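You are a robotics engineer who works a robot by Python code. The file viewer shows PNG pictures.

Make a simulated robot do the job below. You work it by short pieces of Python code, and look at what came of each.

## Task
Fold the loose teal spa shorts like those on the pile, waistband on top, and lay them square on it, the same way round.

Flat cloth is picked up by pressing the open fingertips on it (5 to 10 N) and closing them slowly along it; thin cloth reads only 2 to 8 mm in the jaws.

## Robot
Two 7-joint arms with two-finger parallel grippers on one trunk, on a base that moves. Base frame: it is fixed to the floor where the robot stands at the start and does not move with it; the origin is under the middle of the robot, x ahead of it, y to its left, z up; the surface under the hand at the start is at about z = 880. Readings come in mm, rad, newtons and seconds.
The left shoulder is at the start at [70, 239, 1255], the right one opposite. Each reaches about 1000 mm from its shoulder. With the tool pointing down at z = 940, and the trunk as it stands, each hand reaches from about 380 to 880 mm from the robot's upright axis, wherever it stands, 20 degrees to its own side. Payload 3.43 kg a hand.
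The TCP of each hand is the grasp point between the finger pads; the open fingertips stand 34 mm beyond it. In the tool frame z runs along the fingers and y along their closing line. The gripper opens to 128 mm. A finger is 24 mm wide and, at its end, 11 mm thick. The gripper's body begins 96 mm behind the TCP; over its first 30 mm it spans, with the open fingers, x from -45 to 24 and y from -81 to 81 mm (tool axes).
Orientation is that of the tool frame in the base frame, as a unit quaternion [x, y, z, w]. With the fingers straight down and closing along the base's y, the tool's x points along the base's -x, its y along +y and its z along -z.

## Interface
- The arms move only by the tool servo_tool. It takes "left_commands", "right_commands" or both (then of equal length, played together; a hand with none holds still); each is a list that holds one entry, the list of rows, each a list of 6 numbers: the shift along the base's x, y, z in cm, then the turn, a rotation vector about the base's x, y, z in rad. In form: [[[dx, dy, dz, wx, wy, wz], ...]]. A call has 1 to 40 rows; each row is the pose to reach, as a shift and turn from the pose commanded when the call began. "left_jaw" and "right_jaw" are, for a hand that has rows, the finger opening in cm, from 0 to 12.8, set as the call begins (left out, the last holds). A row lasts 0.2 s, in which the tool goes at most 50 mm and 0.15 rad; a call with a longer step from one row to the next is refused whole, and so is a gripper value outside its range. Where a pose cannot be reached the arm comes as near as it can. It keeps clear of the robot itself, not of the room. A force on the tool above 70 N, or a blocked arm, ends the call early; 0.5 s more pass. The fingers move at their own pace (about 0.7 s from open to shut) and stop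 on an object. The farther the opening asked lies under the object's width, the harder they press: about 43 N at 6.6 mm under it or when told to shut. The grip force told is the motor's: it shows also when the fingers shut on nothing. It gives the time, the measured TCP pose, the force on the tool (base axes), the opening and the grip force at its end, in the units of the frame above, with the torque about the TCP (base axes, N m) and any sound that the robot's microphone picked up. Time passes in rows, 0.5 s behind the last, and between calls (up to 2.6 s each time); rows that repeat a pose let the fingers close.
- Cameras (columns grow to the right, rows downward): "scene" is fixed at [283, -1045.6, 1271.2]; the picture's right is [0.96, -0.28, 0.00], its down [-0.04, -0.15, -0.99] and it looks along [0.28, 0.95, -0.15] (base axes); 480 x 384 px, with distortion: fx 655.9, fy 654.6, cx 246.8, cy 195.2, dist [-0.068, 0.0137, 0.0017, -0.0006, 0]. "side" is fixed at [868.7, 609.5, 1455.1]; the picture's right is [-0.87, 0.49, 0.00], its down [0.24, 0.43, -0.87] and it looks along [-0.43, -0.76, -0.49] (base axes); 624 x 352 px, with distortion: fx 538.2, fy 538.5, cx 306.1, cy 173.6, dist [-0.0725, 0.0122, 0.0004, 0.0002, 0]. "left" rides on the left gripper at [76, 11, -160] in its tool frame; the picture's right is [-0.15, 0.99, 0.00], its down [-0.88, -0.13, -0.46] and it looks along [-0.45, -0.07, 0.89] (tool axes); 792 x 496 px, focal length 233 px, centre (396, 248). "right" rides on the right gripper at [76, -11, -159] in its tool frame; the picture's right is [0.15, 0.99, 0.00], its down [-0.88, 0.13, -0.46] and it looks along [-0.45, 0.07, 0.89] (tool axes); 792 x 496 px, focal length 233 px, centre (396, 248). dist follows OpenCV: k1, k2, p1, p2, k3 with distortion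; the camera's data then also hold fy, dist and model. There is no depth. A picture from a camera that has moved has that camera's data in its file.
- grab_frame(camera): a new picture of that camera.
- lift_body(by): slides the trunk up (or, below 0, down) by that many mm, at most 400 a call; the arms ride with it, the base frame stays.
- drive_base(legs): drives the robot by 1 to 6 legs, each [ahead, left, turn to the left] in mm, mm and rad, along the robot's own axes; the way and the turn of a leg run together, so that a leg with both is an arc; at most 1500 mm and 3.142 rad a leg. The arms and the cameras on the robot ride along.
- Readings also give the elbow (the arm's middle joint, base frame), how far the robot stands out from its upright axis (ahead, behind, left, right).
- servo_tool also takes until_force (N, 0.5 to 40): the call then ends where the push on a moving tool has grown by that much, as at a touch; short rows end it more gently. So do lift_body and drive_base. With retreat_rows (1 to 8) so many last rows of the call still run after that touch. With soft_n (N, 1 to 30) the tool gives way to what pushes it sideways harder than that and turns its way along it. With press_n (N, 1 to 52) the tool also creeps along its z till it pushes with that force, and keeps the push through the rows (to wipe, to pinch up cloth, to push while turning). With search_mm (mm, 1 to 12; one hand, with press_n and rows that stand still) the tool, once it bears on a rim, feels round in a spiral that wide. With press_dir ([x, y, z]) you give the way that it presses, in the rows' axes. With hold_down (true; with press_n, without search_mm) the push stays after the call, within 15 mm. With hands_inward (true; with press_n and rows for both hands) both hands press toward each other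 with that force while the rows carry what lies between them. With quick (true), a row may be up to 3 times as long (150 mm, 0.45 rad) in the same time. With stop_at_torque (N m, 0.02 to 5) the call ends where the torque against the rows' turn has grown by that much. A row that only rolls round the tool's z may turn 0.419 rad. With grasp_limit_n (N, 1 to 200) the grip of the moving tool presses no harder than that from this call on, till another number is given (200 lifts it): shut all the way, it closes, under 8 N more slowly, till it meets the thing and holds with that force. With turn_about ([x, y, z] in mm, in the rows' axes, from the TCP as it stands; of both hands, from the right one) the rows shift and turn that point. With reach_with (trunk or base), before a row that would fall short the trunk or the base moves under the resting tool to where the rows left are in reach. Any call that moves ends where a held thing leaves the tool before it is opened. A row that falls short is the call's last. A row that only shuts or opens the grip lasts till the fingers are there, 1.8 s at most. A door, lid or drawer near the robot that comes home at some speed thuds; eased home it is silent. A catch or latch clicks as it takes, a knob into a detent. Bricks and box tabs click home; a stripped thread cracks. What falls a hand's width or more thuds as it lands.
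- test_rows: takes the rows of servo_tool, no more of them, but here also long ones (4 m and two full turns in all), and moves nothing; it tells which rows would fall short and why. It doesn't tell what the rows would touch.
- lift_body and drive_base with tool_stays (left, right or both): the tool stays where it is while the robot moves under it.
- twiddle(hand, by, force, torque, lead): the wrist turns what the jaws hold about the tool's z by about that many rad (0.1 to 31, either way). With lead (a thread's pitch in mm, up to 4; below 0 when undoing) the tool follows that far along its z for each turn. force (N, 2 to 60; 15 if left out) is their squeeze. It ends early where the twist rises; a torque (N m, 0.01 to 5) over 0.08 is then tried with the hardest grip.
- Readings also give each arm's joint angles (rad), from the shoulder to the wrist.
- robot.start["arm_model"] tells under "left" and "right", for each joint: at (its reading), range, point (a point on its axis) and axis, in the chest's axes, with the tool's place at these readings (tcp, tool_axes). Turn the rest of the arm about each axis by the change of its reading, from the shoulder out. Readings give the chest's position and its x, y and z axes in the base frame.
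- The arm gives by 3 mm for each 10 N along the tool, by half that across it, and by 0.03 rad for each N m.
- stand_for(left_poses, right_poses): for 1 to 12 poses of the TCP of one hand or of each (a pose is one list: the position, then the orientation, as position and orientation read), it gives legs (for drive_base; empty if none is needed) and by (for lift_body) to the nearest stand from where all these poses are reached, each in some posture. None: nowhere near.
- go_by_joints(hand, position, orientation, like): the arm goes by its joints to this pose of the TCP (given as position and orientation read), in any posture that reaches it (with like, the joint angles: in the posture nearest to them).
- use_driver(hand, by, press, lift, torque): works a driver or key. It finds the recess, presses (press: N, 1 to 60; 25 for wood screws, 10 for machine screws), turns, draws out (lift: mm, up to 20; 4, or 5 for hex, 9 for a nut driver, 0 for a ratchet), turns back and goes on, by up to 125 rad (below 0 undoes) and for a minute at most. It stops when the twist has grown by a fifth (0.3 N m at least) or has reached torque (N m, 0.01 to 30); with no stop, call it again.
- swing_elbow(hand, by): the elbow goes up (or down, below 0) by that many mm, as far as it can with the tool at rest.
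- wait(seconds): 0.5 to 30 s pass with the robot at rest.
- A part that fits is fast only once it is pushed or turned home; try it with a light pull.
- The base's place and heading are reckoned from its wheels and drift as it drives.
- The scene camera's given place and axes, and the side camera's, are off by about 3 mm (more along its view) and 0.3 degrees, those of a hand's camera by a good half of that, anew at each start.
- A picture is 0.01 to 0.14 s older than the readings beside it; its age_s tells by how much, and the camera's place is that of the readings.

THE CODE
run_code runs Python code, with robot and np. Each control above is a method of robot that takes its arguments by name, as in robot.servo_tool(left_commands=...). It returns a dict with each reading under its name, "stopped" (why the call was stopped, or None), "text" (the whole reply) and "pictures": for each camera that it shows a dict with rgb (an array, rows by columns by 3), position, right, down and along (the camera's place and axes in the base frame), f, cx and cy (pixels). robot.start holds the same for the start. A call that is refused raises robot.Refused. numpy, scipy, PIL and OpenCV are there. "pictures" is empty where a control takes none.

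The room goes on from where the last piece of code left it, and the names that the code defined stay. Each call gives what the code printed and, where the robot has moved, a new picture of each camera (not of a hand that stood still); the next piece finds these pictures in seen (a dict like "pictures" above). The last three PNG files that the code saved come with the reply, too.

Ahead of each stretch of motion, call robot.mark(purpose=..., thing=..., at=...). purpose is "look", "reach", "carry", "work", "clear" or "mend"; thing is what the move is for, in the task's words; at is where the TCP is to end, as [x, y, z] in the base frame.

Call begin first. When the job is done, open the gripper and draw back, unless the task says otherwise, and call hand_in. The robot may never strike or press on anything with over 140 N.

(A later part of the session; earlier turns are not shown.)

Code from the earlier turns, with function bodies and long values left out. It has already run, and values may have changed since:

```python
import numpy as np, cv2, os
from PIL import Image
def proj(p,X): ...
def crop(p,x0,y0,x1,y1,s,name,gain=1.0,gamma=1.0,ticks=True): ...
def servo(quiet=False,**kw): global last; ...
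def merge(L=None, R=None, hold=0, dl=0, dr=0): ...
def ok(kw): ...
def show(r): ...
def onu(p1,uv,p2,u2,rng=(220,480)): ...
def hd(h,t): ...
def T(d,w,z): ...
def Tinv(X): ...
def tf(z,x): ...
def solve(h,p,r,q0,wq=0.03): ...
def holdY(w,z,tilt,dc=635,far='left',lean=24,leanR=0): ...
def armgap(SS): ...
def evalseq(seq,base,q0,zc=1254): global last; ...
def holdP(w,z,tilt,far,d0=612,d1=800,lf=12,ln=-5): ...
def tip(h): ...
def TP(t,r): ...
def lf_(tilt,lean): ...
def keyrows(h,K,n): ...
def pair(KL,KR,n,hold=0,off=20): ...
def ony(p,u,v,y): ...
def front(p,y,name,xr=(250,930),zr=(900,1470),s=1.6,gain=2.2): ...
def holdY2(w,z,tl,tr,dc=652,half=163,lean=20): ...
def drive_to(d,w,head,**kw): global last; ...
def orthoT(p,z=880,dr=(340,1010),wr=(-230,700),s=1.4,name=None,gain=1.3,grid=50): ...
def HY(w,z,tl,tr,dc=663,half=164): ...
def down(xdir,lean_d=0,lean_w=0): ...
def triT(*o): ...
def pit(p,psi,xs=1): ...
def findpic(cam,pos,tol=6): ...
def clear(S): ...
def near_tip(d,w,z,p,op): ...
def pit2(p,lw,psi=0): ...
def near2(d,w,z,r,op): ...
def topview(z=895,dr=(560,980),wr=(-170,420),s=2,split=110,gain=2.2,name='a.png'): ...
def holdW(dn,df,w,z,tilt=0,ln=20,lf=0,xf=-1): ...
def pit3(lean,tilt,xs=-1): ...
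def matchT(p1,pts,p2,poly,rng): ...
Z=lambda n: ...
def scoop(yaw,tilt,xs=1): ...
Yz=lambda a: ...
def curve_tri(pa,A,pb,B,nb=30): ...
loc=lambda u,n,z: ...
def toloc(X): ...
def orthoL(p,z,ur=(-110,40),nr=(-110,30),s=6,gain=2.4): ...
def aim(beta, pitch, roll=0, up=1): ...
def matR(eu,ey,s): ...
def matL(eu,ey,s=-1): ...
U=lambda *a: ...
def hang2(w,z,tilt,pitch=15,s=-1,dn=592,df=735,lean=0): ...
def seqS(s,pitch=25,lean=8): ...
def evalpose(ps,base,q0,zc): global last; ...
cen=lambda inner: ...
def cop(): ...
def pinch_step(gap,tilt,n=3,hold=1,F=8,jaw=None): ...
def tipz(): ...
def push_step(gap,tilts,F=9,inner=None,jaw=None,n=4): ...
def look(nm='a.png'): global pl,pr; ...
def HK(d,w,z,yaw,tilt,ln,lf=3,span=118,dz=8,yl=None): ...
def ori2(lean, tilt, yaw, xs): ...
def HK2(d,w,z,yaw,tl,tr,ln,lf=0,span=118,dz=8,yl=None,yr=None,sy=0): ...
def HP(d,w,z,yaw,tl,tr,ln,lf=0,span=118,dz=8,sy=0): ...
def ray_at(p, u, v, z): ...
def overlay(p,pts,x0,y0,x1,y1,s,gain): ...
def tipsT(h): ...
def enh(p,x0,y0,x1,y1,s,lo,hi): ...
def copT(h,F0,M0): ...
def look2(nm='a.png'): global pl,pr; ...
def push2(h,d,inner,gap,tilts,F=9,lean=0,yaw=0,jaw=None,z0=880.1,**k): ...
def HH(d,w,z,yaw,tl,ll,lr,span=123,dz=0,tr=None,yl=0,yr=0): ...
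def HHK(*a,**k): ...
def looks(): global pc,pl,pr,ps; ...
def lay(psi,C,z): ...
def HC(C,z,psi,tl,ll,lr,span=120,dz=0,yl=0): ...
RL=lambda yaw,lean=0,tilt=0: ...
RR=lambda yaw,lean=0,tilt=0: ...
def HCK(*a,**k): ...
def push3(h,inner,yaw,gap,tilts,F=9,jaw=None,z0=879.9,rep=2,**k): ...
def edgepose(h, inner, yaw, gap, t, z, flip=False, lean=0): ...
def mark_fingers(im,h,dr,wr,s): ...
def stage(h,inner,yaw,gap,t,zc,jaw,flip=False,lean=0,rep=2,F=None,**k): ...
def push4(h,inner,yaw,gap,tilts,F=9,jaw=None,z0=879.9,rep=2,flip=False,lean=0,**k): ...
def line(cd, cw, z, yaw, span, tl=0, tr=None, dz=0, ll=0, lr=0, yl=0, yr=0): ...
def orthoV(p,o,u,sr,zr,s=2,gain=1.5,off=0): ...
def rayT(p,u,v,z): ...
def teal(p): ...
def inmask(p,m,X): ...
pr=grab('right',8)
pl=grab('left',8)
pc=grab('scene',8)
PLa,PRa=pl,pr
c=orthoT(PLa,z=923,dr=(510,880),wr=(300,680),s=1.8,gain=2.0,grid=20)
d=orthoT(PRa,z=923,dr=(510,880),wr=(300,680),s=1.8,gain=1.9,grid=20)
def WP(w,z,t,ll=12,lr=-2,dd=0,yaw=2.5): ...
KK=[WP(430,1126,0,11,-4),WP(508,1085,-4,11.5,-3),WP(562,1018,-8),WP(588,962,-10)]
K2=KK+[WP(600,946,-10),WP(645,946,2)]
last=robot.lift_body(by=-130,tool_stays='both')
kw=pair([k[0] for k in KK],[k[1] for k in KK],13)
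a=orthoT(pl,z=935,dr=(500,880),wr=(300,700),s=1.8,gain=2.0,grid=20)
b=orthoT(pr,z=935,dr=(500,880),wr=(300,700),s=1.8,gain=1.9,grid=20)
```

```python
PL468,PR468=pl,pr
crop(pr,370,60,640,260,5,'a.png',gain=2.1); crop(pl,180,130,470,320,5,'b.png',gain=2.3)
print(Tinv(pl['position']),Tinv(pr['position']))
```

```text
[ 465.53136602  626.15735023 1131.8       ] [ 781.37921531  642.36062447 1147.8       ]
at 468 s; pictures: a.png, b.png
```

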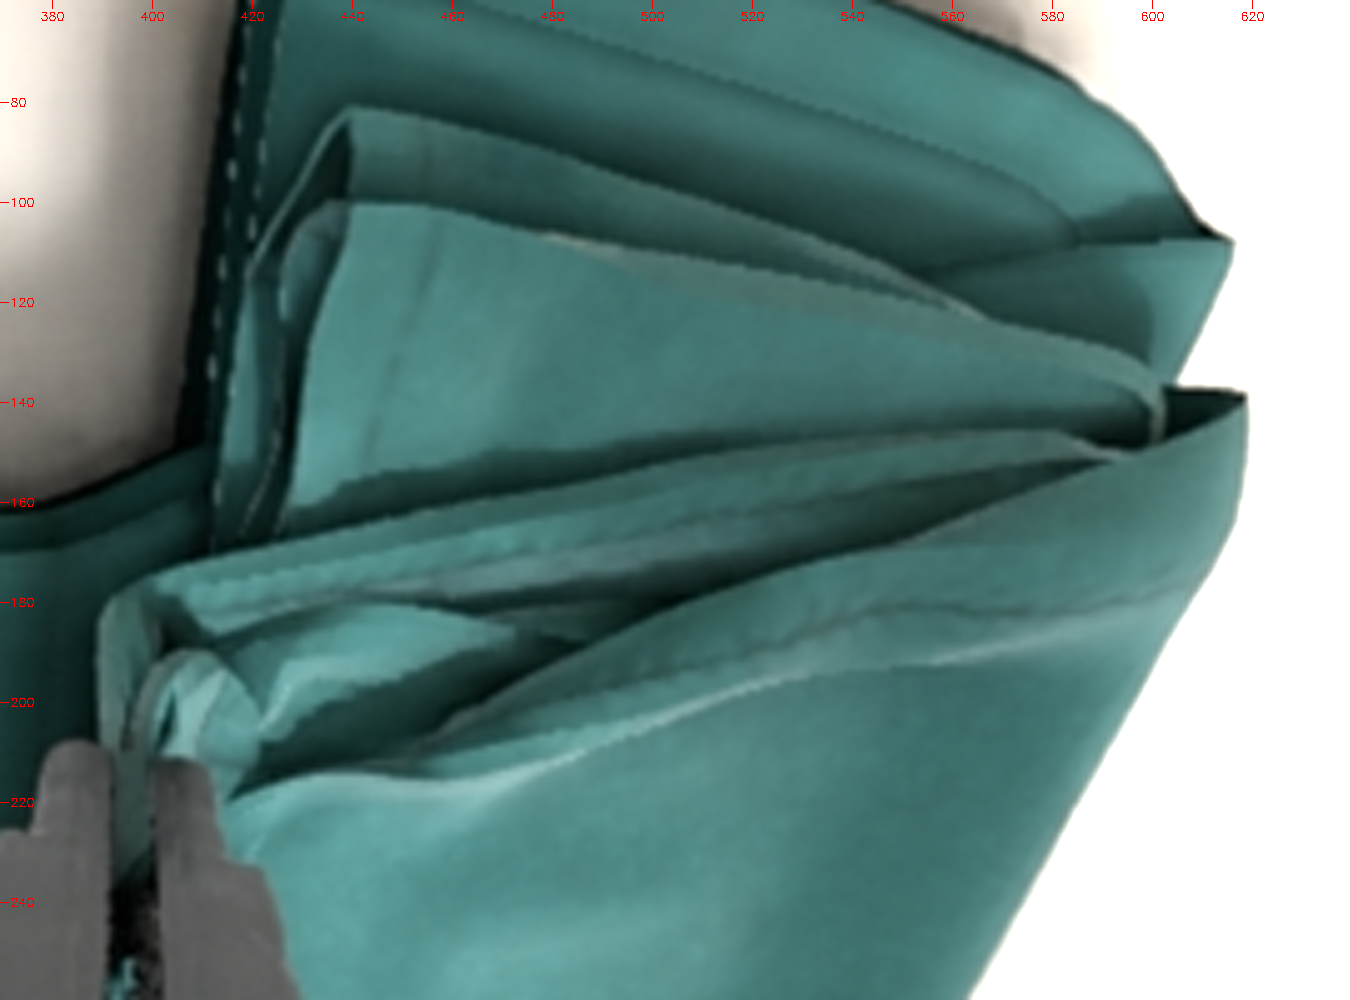

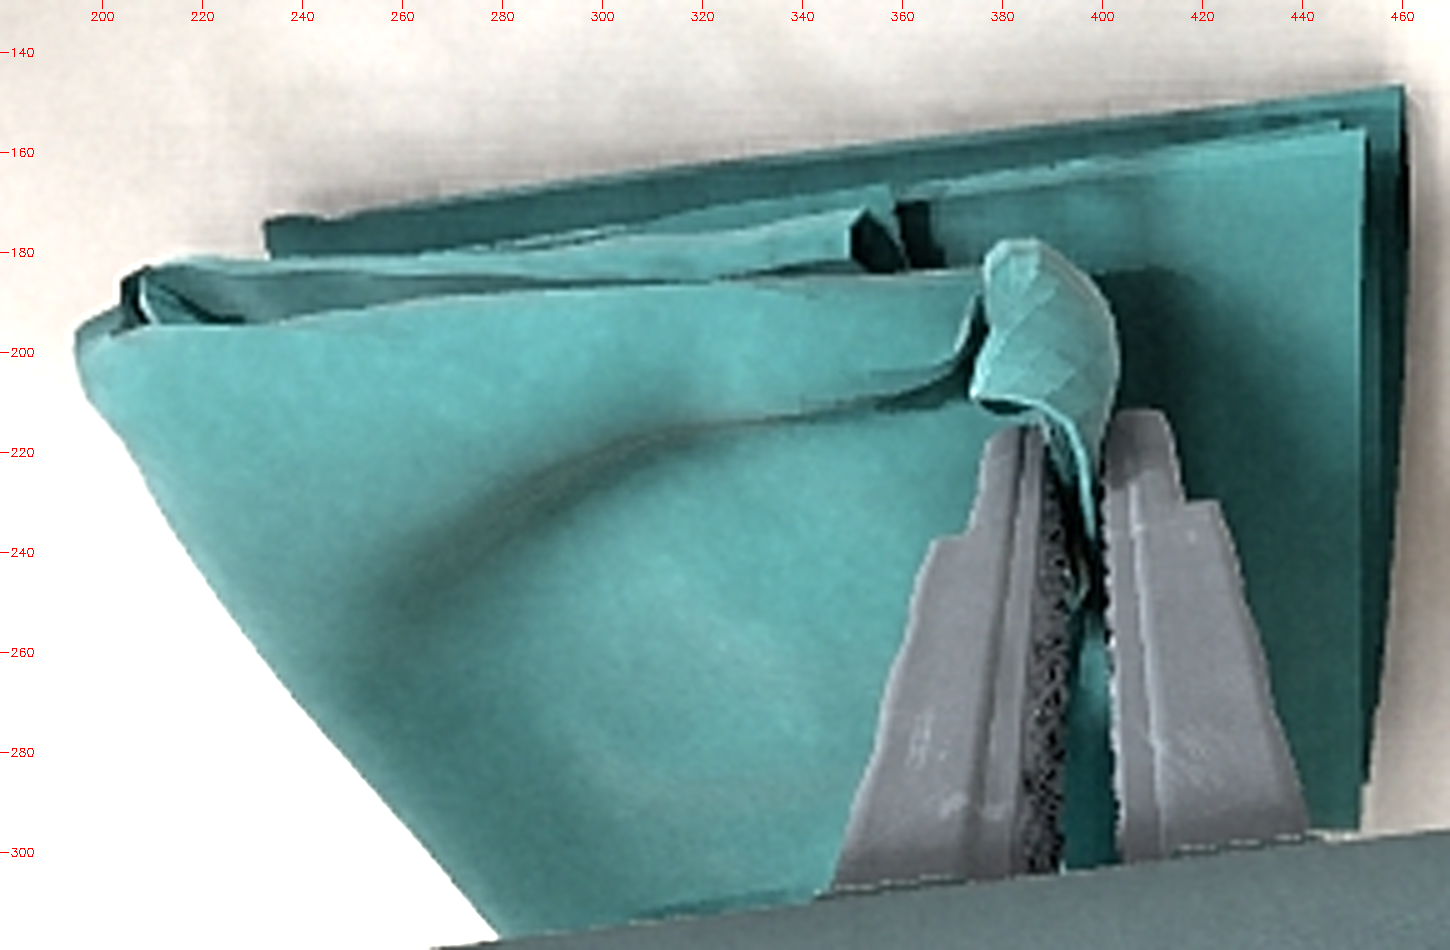

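```python
KK=[WP(600,946,-11)]
kw=pair([k[0] for k in KK],[k[1] for k in KK],3)
if ok(kw): servo(**kw)
robot.mark(purpose='clear',thing='spa shorts, lay the waistband flat and let go',at=T(573,668,1020).tolist())
KK=[WP(615,945,-8),WP(637,942,-3),WP(660,943,2),WP(668,985,5)]
kw=pair([k[0] for k in KK],[k[1] for k in KK],8)
if ok(kw): servo(**kw,left_jaw=2.4,right_jaw=2.2)
looks()
a=orthoT(pl,z=935,dr=(500,880),wr=(300,700),s=1.8,gain=2.0,grid=20); b=orthoT(pr,z=935,dr=(500,880),wr=(300,700),s=1.8,gain=1.9,grid=20)
Image.fromarray(np.hstack([a,b])).save('a.png'); crop(pc,200,190,345,300,8,'c.png',gain=1.6)
```

```text
grip distance [122. 123.]
max step 0.8 0.007 total turn 0.02
max step 0.75 0.007 total turn 0.02
rows 3 arm-arm 45 at 2 ik err {'left': np.float64(0.0), 'right': np.float64(0.0)} {'left': [1.48, 0.47, -1.6, 1.65, -1.63, 1.23, -2.48], 'right': [1.52, -0.14, -1.67, 0.47, -1.56, 1.67, 1.14]}
every row is in reach
t 469.1 stopped None
left [680.9, 482.0, 978.4] [0.067, 0.988, -0.103, 0.097] F [0.0, 0.0, -0.4] w 8.2 29.0 elbow [380.0, 752.0, 1231.0] q [1.482, 0.476, -1.595, 1.665, -1.641, 1.23, -2.463]
right [807.1, 463.1, 981.1] [0.992, -0.077, -0.026, 0.092] F [0.3, 0.2, 0.3] w 5.3 28.5 elbow [615.0, 233.0, 1244.0] q [1.525, -0.105, -1.67, 0.545, -1.553, 1.669, 1.178]
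grip distance [123. 123. 123. 123.]
max step 2.19 0.052 total turn 0.28
max step 2.19 0.052 total turn 0.28
rows 8 arm-arm 44 at 4 ik err {'left': np.float64(0.0), 'right': np.float64(0.0)} {'left': [1.61, 0.46, -1.67, 1.66, -1.75, 1.38, -2.45], 'right': [1.56, -0.09, -1.57, 0.56, -1.51, 1.49, 1.16]}
every row is in reach
t 471.3 stopped None
left [692.3, 539.5, 1017.9] [0.073, 0.991, 0.035, 0.106] F [0.4, -0.2, -0.8] w 24.1 0.0 elbow [385.0, 749.0, 1281.0] q [1.618, 0.464, -1.679, 1.672, -1.744, 1.375, -2.431]
right [818.0, 520.6, 1019.5] [0.996, -0.071, -0.012, -0.044] F [1.2, 0.1, 0.0] w 22.3 0.1 elbow [624.0, 219.0, 1262.0] q [1.562, -0.066, -1.576, 0.621, -1.517, 1.487, 1.203]
at 471 s; pictures: scene, right, left, side, a.png, c.png
```

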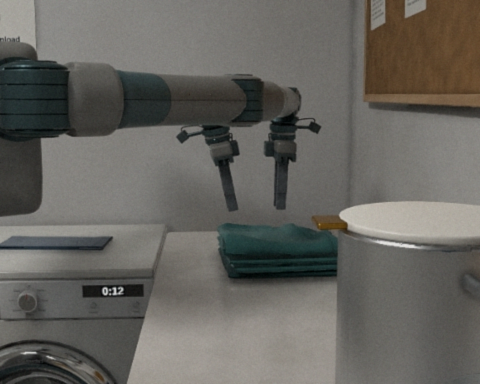

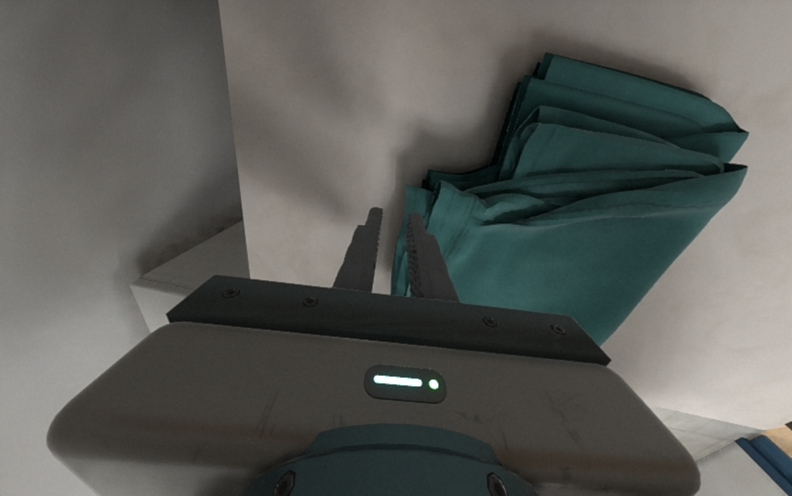

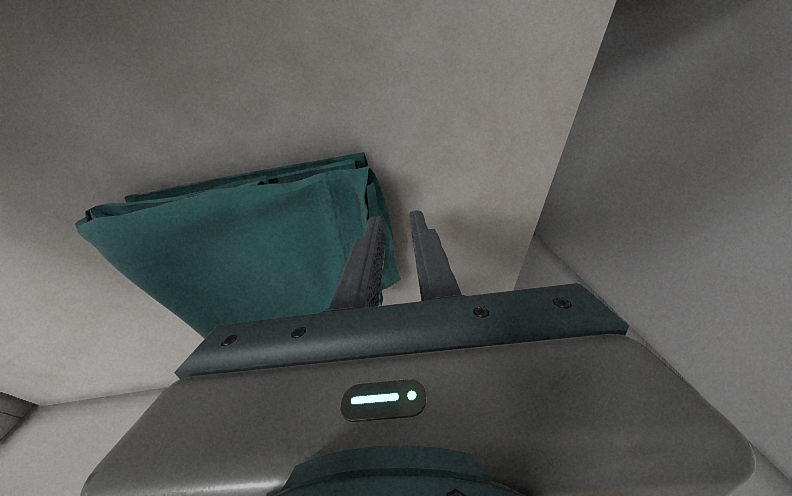

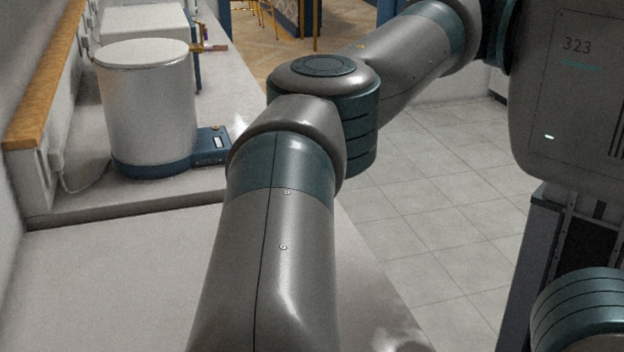

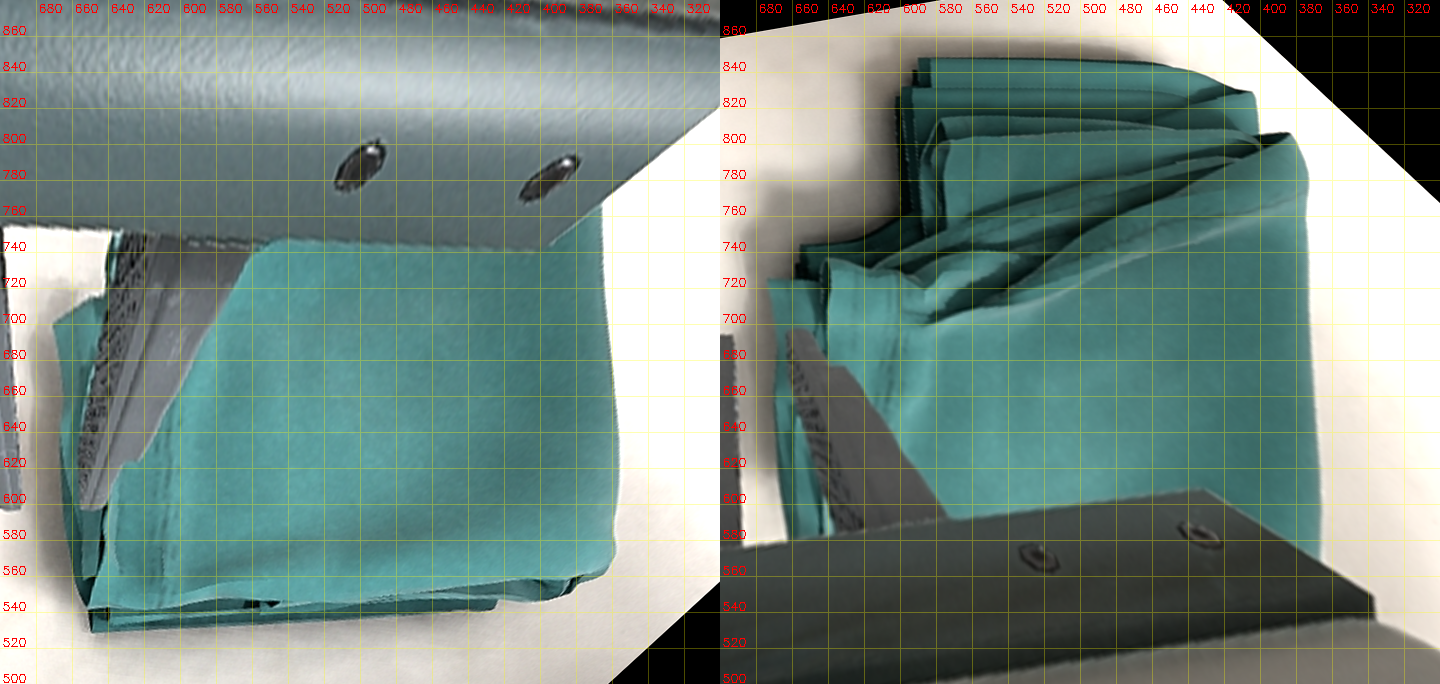

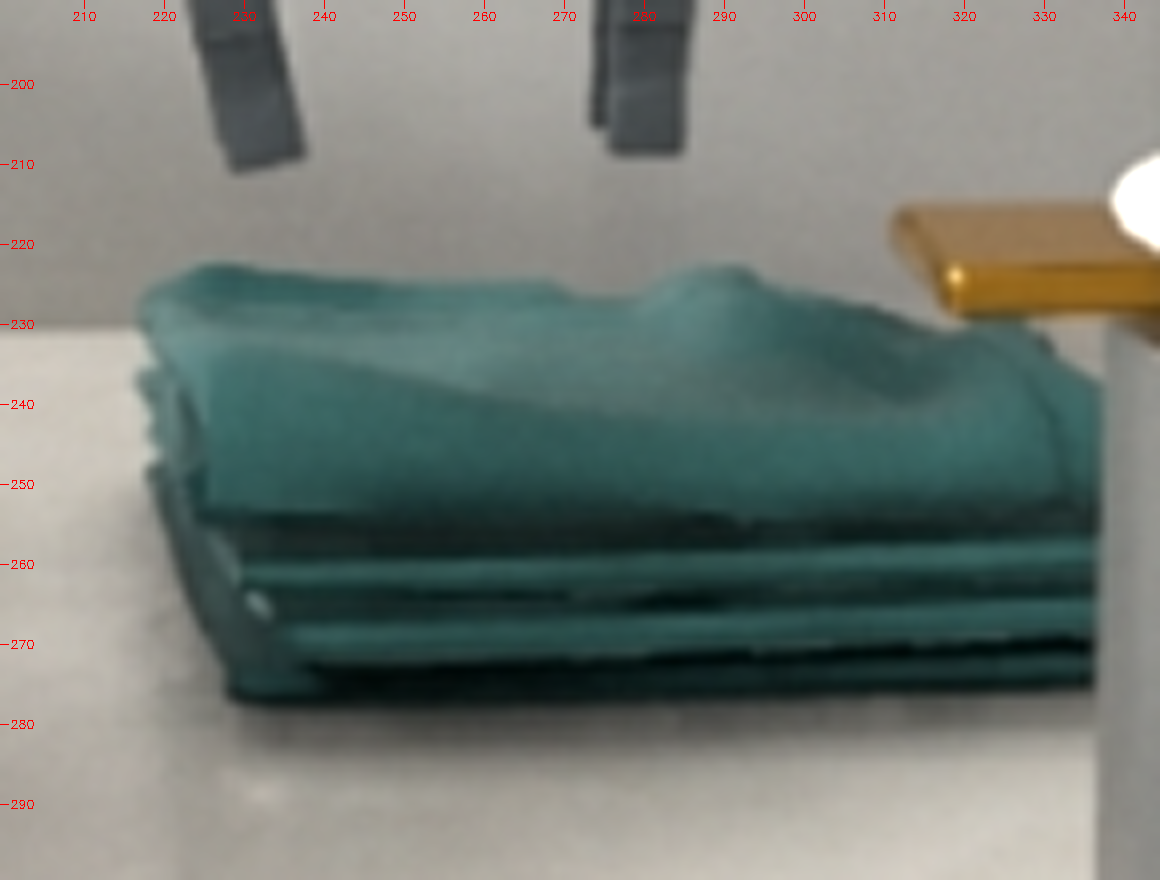

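```python
PL471,PR471=pl,pr
crop(pr,370,40,760,350,3.5,'a.png',gain=2.2); crop(pl,60,130,420,350,4,'b.png',gain=2.4)
print(Tinv(pl['position']),Tinv(pr['position']))
for X in [(545,640,923),(545,640,950),(560,600,965),(560,400,965),(560,400,950),(700,590,965),(750,420,955),(700,400,945),(620,500,950)]: print(X,proj(pc,T(*X)-[0,7,0]).round())
```

```text
[ 466.96875598  659.28111678 1159.5       ] [ 780.83560455  674.17075631 1176.1       ]
(545, 640, 923) [215. 235.]
(545, 640, 950) [215. 224.]
(560, 600, 965) [222. 221.]
(560, 400, 965) [227. 239.]
(560, 400, 950) [227. 246.]
(700, 590, 965) [280. 221.]
(750, 420, 955) [313. 240.]
(700, 400, 945) [292. 247.]
(620, 500, 950) [251. 236.]
at 471 s; pictures: a.png, b.png
```

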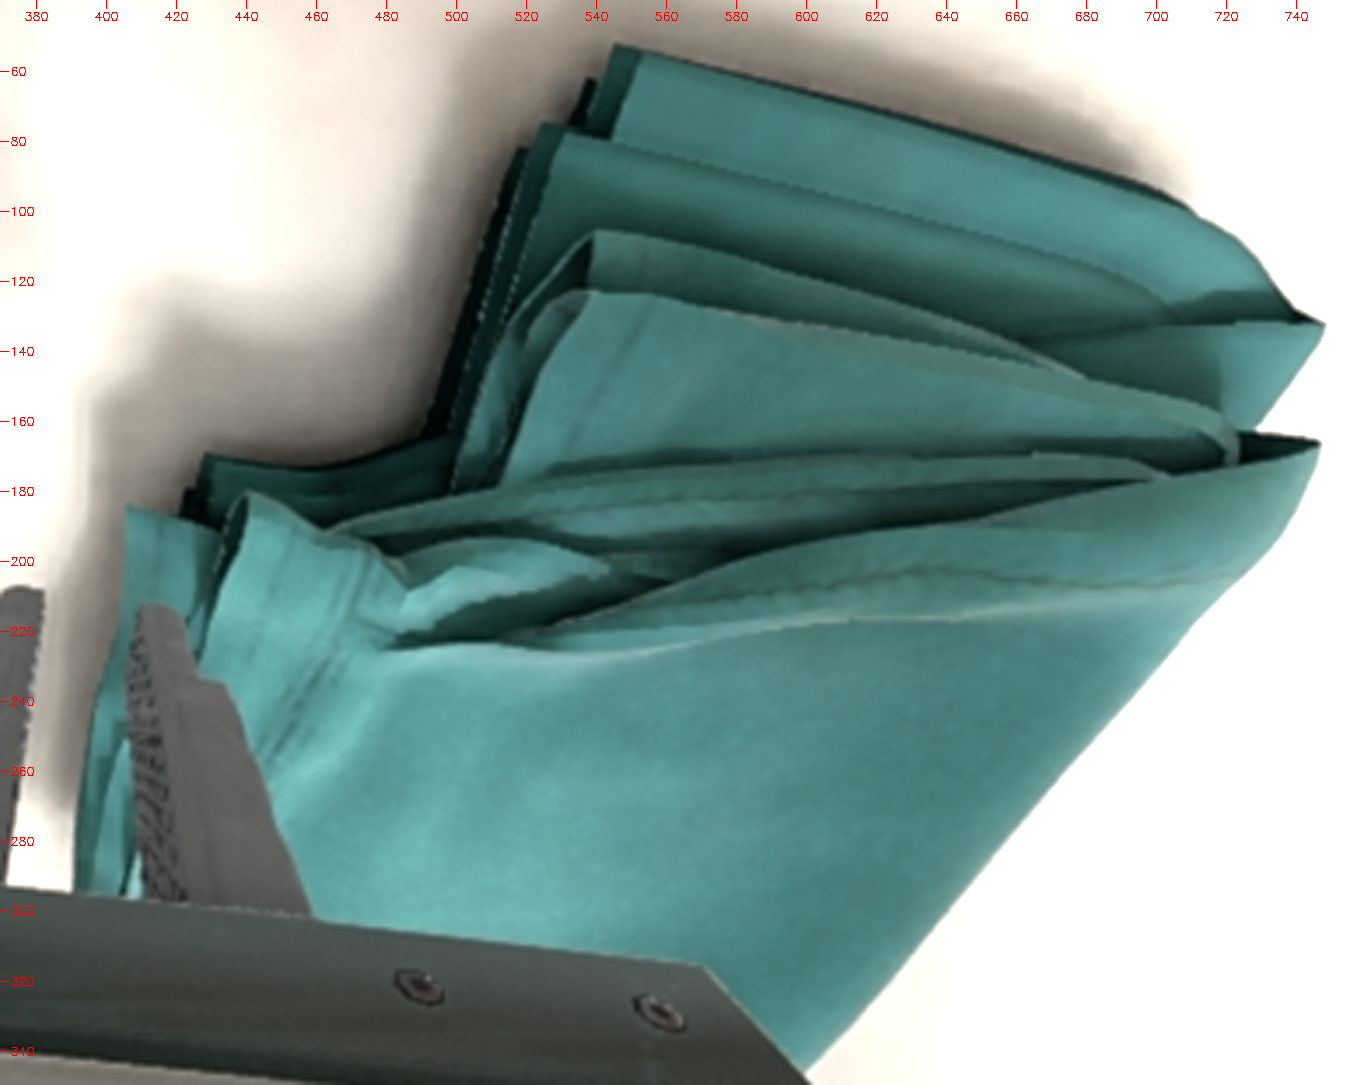

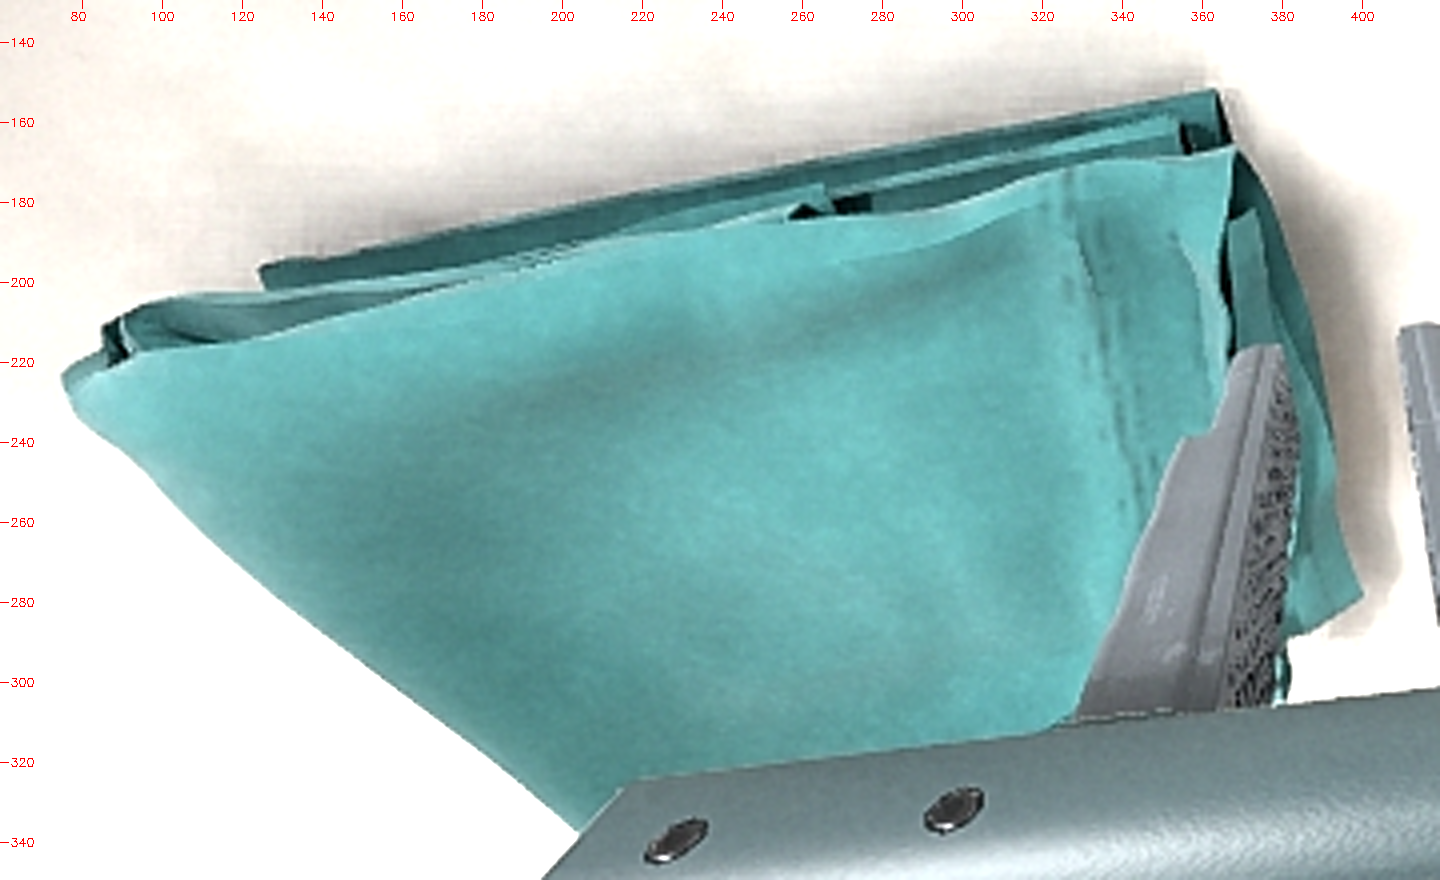

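```python
robot.mark(purpose='work',thing='spa shorts, smooth the far pleat',at=T(780,415,1029).tolist())
KL=[TP(T(560,600,1000),RL(2,12,3)),TP(T(545,500,1005),RL(2,12,2)),TP(T(542,440,1005),RL(2,11,1)),TP(T(548,415,1005),RL(2,9,0)),TP(T(560,408,1005),RL(2,5,0)),TP(T(568,405,1002),RL(2,3,0)),TP(T(570,404,998),RL(2,2,0))]
KR=[TP(T(688,610,988),RR(2,-4,3)),TP(T(676,545,975),RR(2,-5,0)),TP(T(676,520,947),RR(2,-4,0)),TP(T(722,524,942),RR(2,0,0)),TP(T(778,535,942),RR(2,3,0)),TP(T(790,495,988),RR(2,3,0)),TP(T(778,413,996),RR(2,1,0))]
kw=pair(KL,KR,20)
if ok(kw): servo(**kw,right_jaw=6.4,left_jaw=2.4)
looks()
a=orthoT(pl,z=935,dr=(500,880),wr=(300,700),s=1.8,gain=2.0,grid=20); b=orthoT(pr,z=935,dr=(500,880),wr=(300,700),s=1.8,gain=1.9,grid=20)
Image.fromarray(np.hstack([a,b])).save('a.png'); crop(pc,200,190,345,300,8,'c.png',gain=1.6)
```

```text
grip distance [125. 131. 138. 152. 171. 213. 255. 251. 236. 216.]
max step 3.96 0.028 total turn 0.19
max step 2.83 0.029 total turn 0.1
rows 20 arm-arm 52 at 0 ik err {'left': np.float64(0.0), 'right': np.float64(0.0)} {'left': [1.61, 0.03, -1.62, 1.63, -1.56, 1.51, -2.08], 'right': [1.6, 0.57, -1.62, 1.37, -1.56, 1.54, 1.33]}
every row is in reach
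t 476.8 stopped None
left [636.2, 284.3, 1032.1] [0.082, 0.996, 0.001, 0.019] F [-0.3, 0.5, 0.2] w 24.1 0.0 elbow [481.0, 591.0, 1286.0] q [1.623, 0.031, -1.618, 1.648, -1.562, 1.508, -2.063]
right [843.0, 252.2, 1029.5] [0.997, -0.078, 0.009, 0.002] F [0.9, 0.6, 0.2] w 64.3 0.1 elbow [677.0, -47.0, 1274.0] q [1.599, 0.576, -1.607, 1.389, -1.566, 1.55, 1.346]
at 477 s; pictures: scene, right, left, side, a.png, c.png
```

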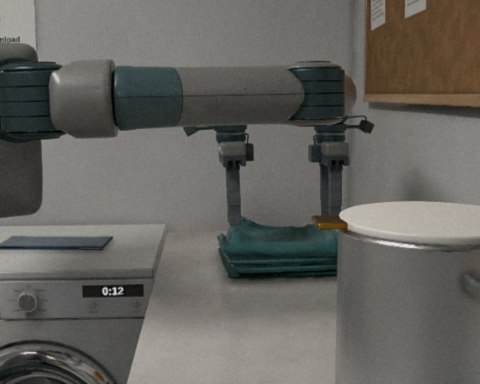

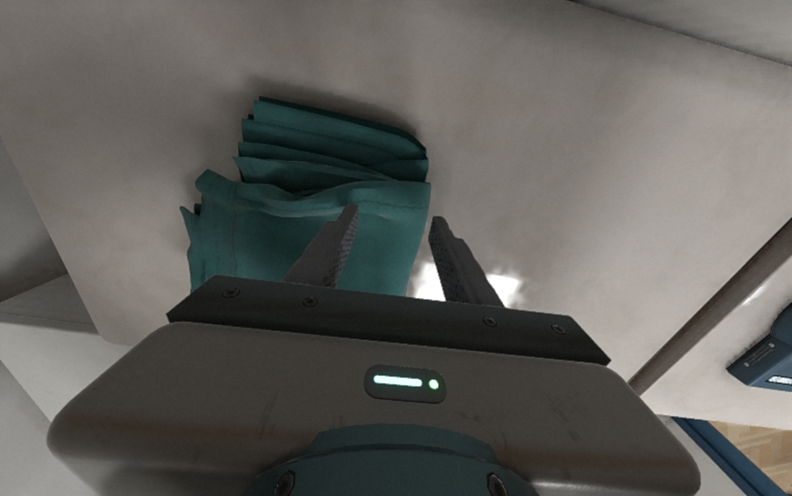

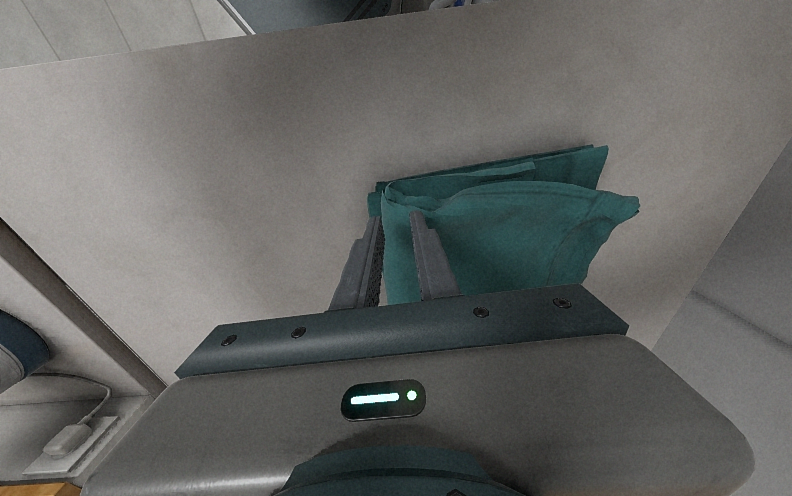

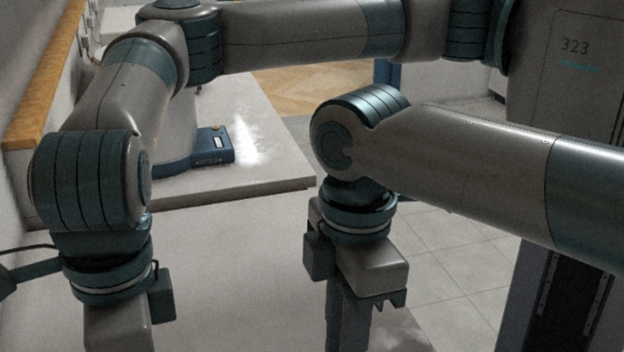

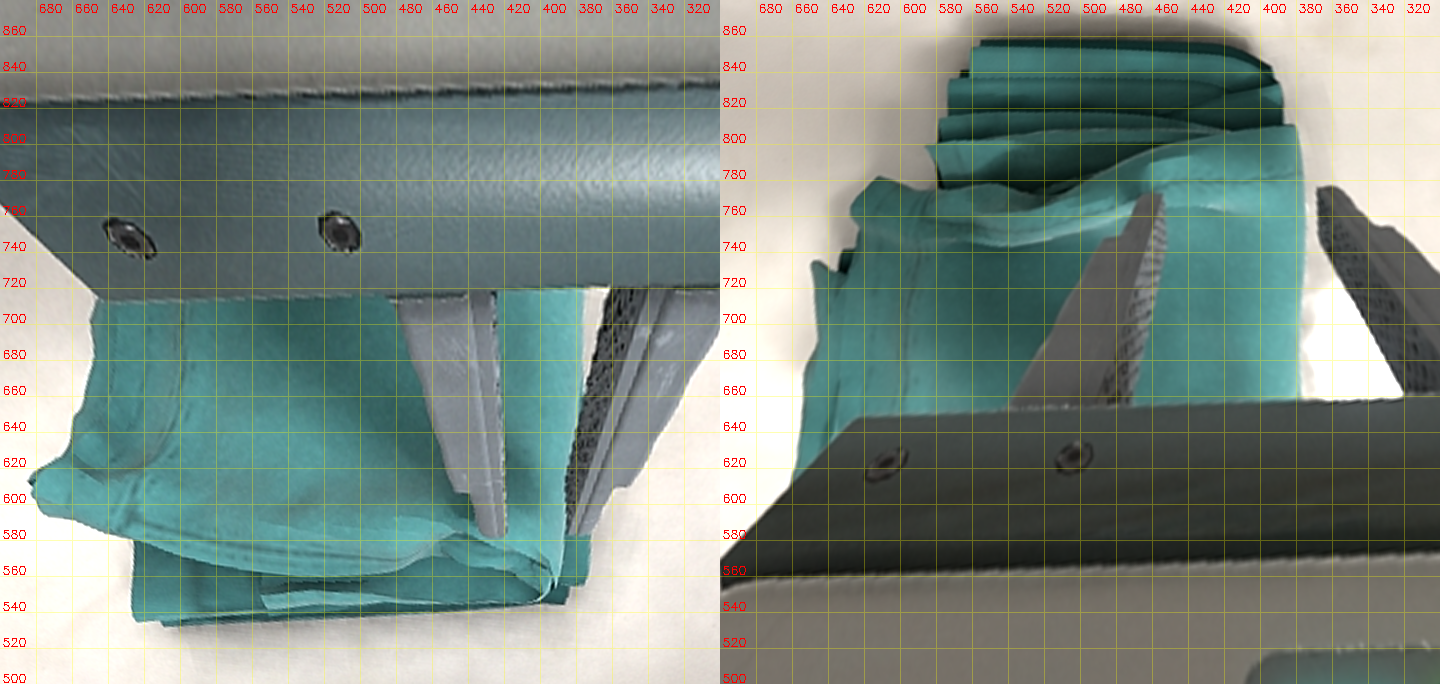

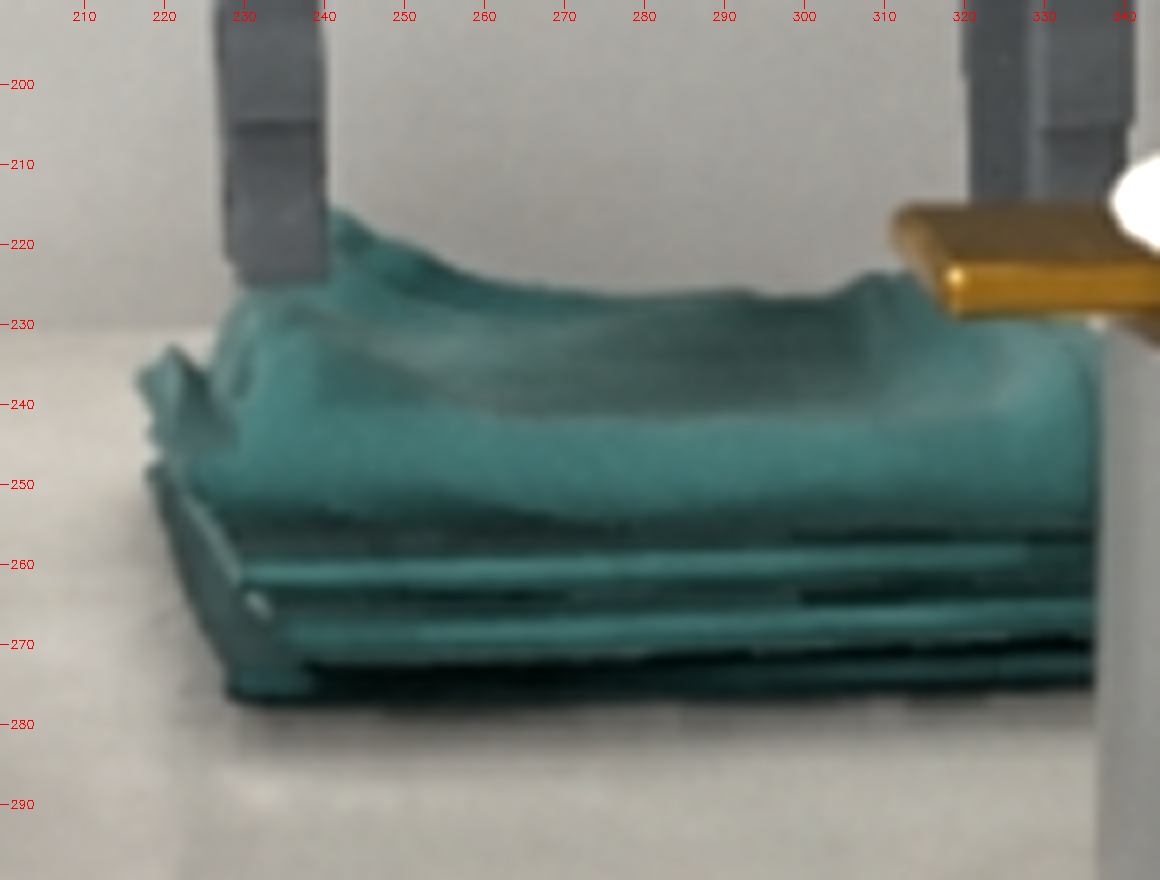

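```python
PL477,PR477=pl,pr
crop(pl,360,130,660,300,4.6,'a.png',gain=2.4); crop(pr,160,80,450,300,4.6,'b.png',gain=2.2)
def shifted(p,dd=-4,dw=7):
    # fixed cameras in the present odometry
    q=dict(p); q['position']=(np.array(p['position'])+T(dd,dw,0)).tolist(); return q
pc2=shifted(pc)
print('finger check',proj(pc2,tip('left')).round(1),proj(pc2,tip('right')).round(1))
print(triT((pl,637,199),(pc2,241,216)),triT((pl,530,181),(pc2,229,228)))
for z in (935,950,965,975): print(z,[np.round(ray_at(pl,u,v,z)) for u,v in((637,199),(637,212),(597,192),(530,181),(440,197),(385,190))])
for z in (935,950): print(z,[np.round(ray_at(pr,u,v,z)) for u,v in((207,170),(196,185),(180,208),(240,183),(430,184))])
```

```text
finger check [232.5 223.7] [328.1 222.4]
(array([597.1, 652.1, 963.5]), [11.1, 11.1]) (array([563.3, 540.8, 958.6]), [7.3, 7.3])
935 [array([597., 677.]), array([614., 683.]), array([584., 629.]), array([563., 553.]), array([569., 455.]), array([554., 395.])]
950 [array([591., 662.]), array([606., 667.]), array([578., 616.]), array([558., 544.]), array([564., 452.]), array([550., 396.])]
965 [array([584., 646.]), array([599., 651.]), array([572., 604.]), array([554., 536.]), array([560., 450.]), array([546., 397.])]
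975 [array([580., 636.]), array([594., 641.]), array([568., 595.]), array([551., 530.]), array([556., 448.]), array([544., 398.])]
935 [array([781., 613.]), array([762., 627.]), array([733., 649.]), array([773., 580.]), array([810., 381.])]
950 [array([785., 602.]), array([768., 615.]), array([740., 636.]), array([778., 572.]), array([812., 384.])]
at 477 s; pictures: a.png, b.png
```

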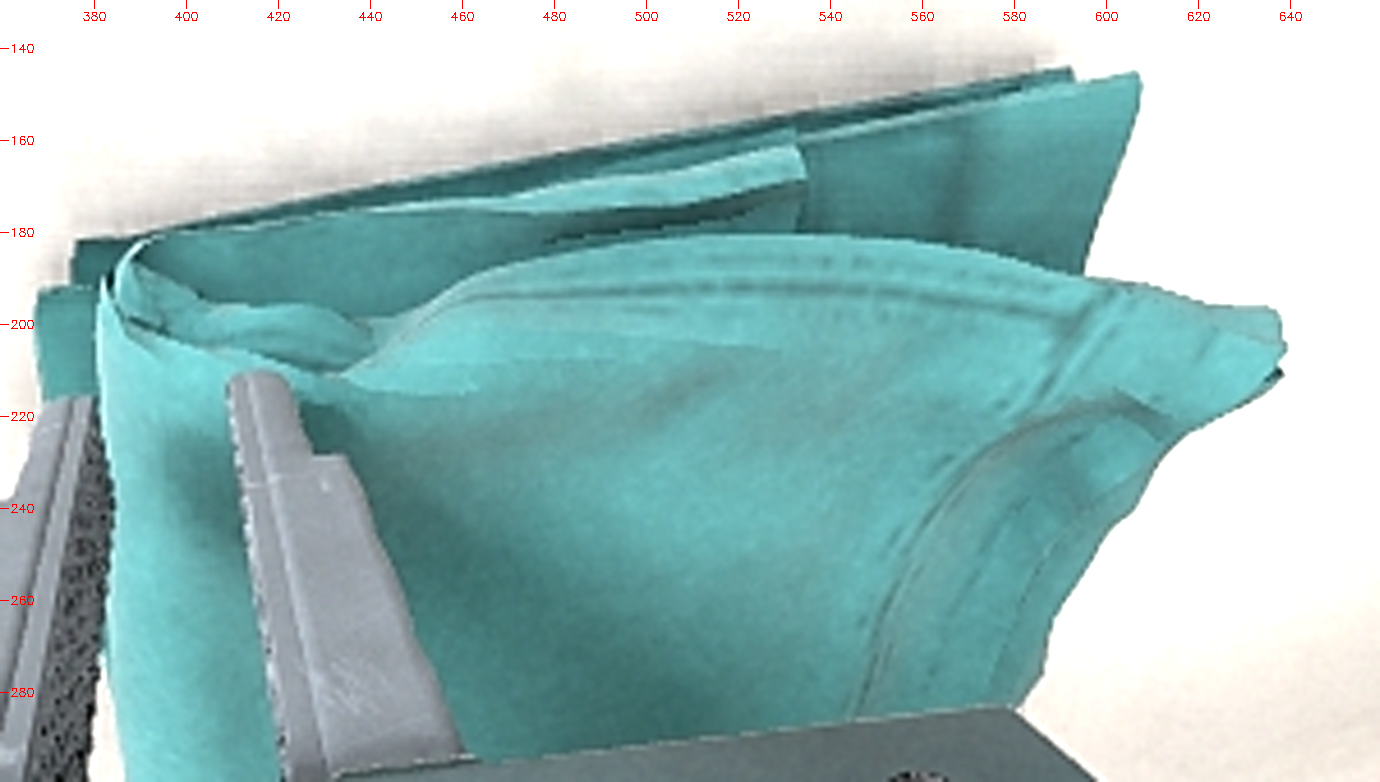

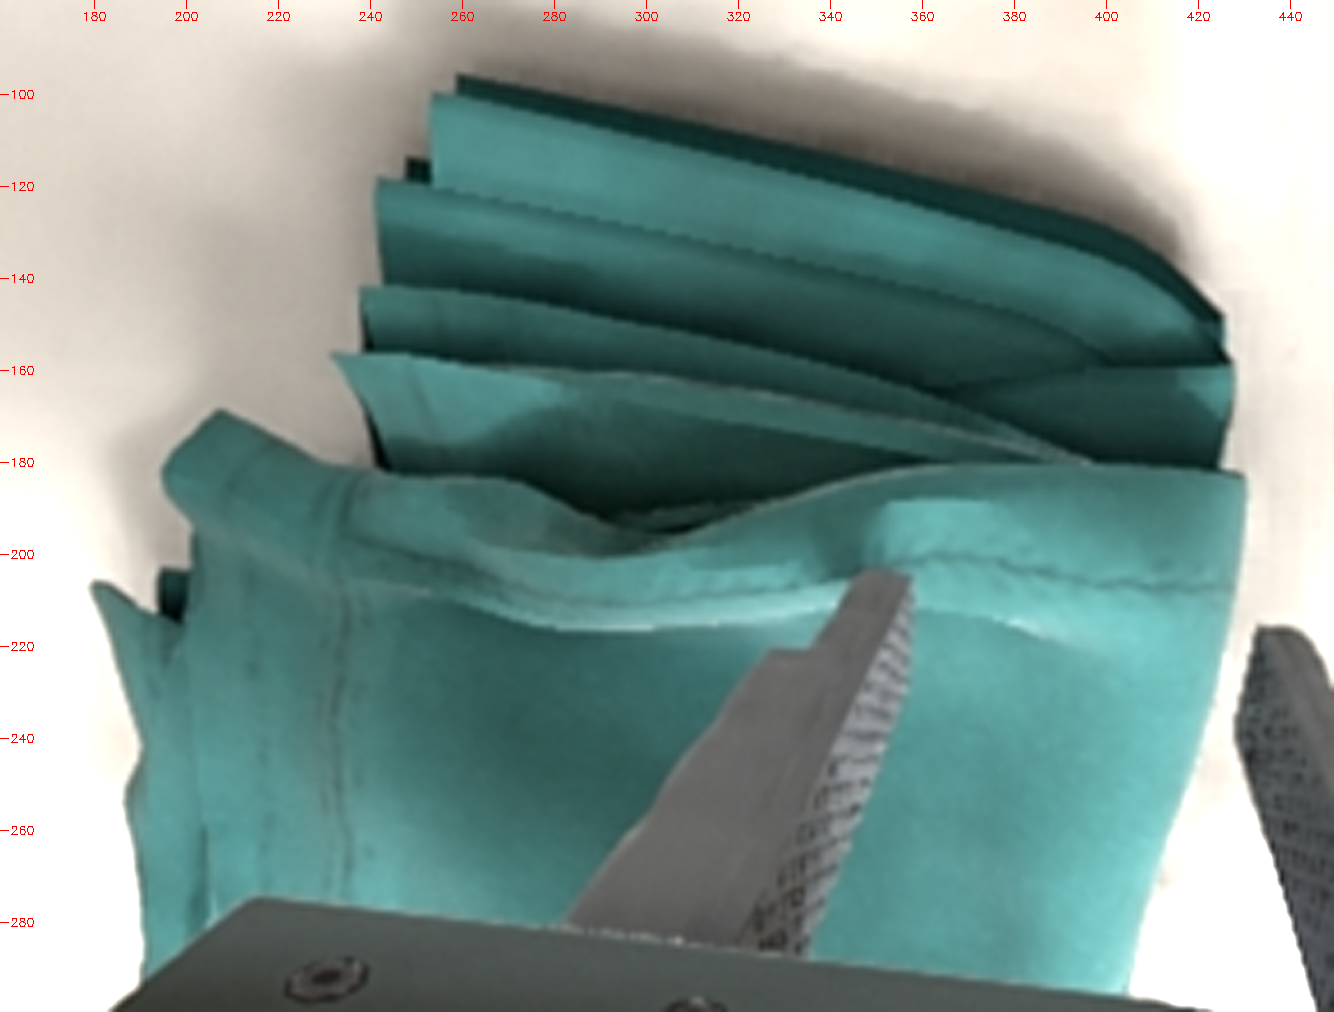

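```python
robot.mark(purpose='mend',thing='spa shorts, draw the top half back to the near edge',at=T(575,590,973).tolist())
KL=[TP(T(606,500,1003),RL(2,2,0)),TP(T(645,584,988),RL(2,1,0)),TP(T(649,594,946),RL(2,0,0)),TP(T(615,593,938),RL(2,0,0)),TP(T(578,591,938),RL(2,0,0))]
rr,_,_=keyrows('left',KL,16); kw=merge(L=rr)
if ok(kw): servo(**kw,left_jaw=4.8)
looks()
a=orthoT(pl,z=940,dr=(500,880),wr=(300,700),s=1.8,gain=2.0,grid=20); b=orthoT(pr,z=940,dr=(500,880),wr=(300,700),s=1.8,gain=1.9,grid=20)
Image.fromarray(np.hstack([a,b])).save('a.png'); crop(pc,200,190,345,300,8,'c.png',gain=1.6); crop(pl,150,120,500,320,4,'b.png',gain=2.4)
```

```text
rows 16 arm-arm 52 at 5 ik err {'left': np.float64(0.0), 'right': 0} {'left': [1.53, 0.29, -1.67, 1.5, -1.6, 1.46, -2.47], 'right': [1.6, 0.58, -1.61, 1.39, -1.57, 1.55, 1.35]}
every row is in reach
t 480.5 stopped None
left [682.5, 466.8, 972.1] [0.082, 0.997, -0.002, 0.0] F [1.7, -0.2, 0.7] w 48.1 0.1 elbow [429.0, 695.0, 1246.0] q [1.531, 0.3, -1.655, 1.515, -1.604, 1.468, -2.463]
right [842.9, 252.3, 1029.5] [0.997, -0.078, 0.009, 0.002] F [0.5, 0.3, -0.2] w 64.3 0.0 elbow [677.0, -48.0, 1274.0] q [1.599, 0.578, -1.607, 1.391, -1.566, 1.55, 1.346]
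at 480 s; pictures: scene, left, side, a.png, c.png, b.png
```

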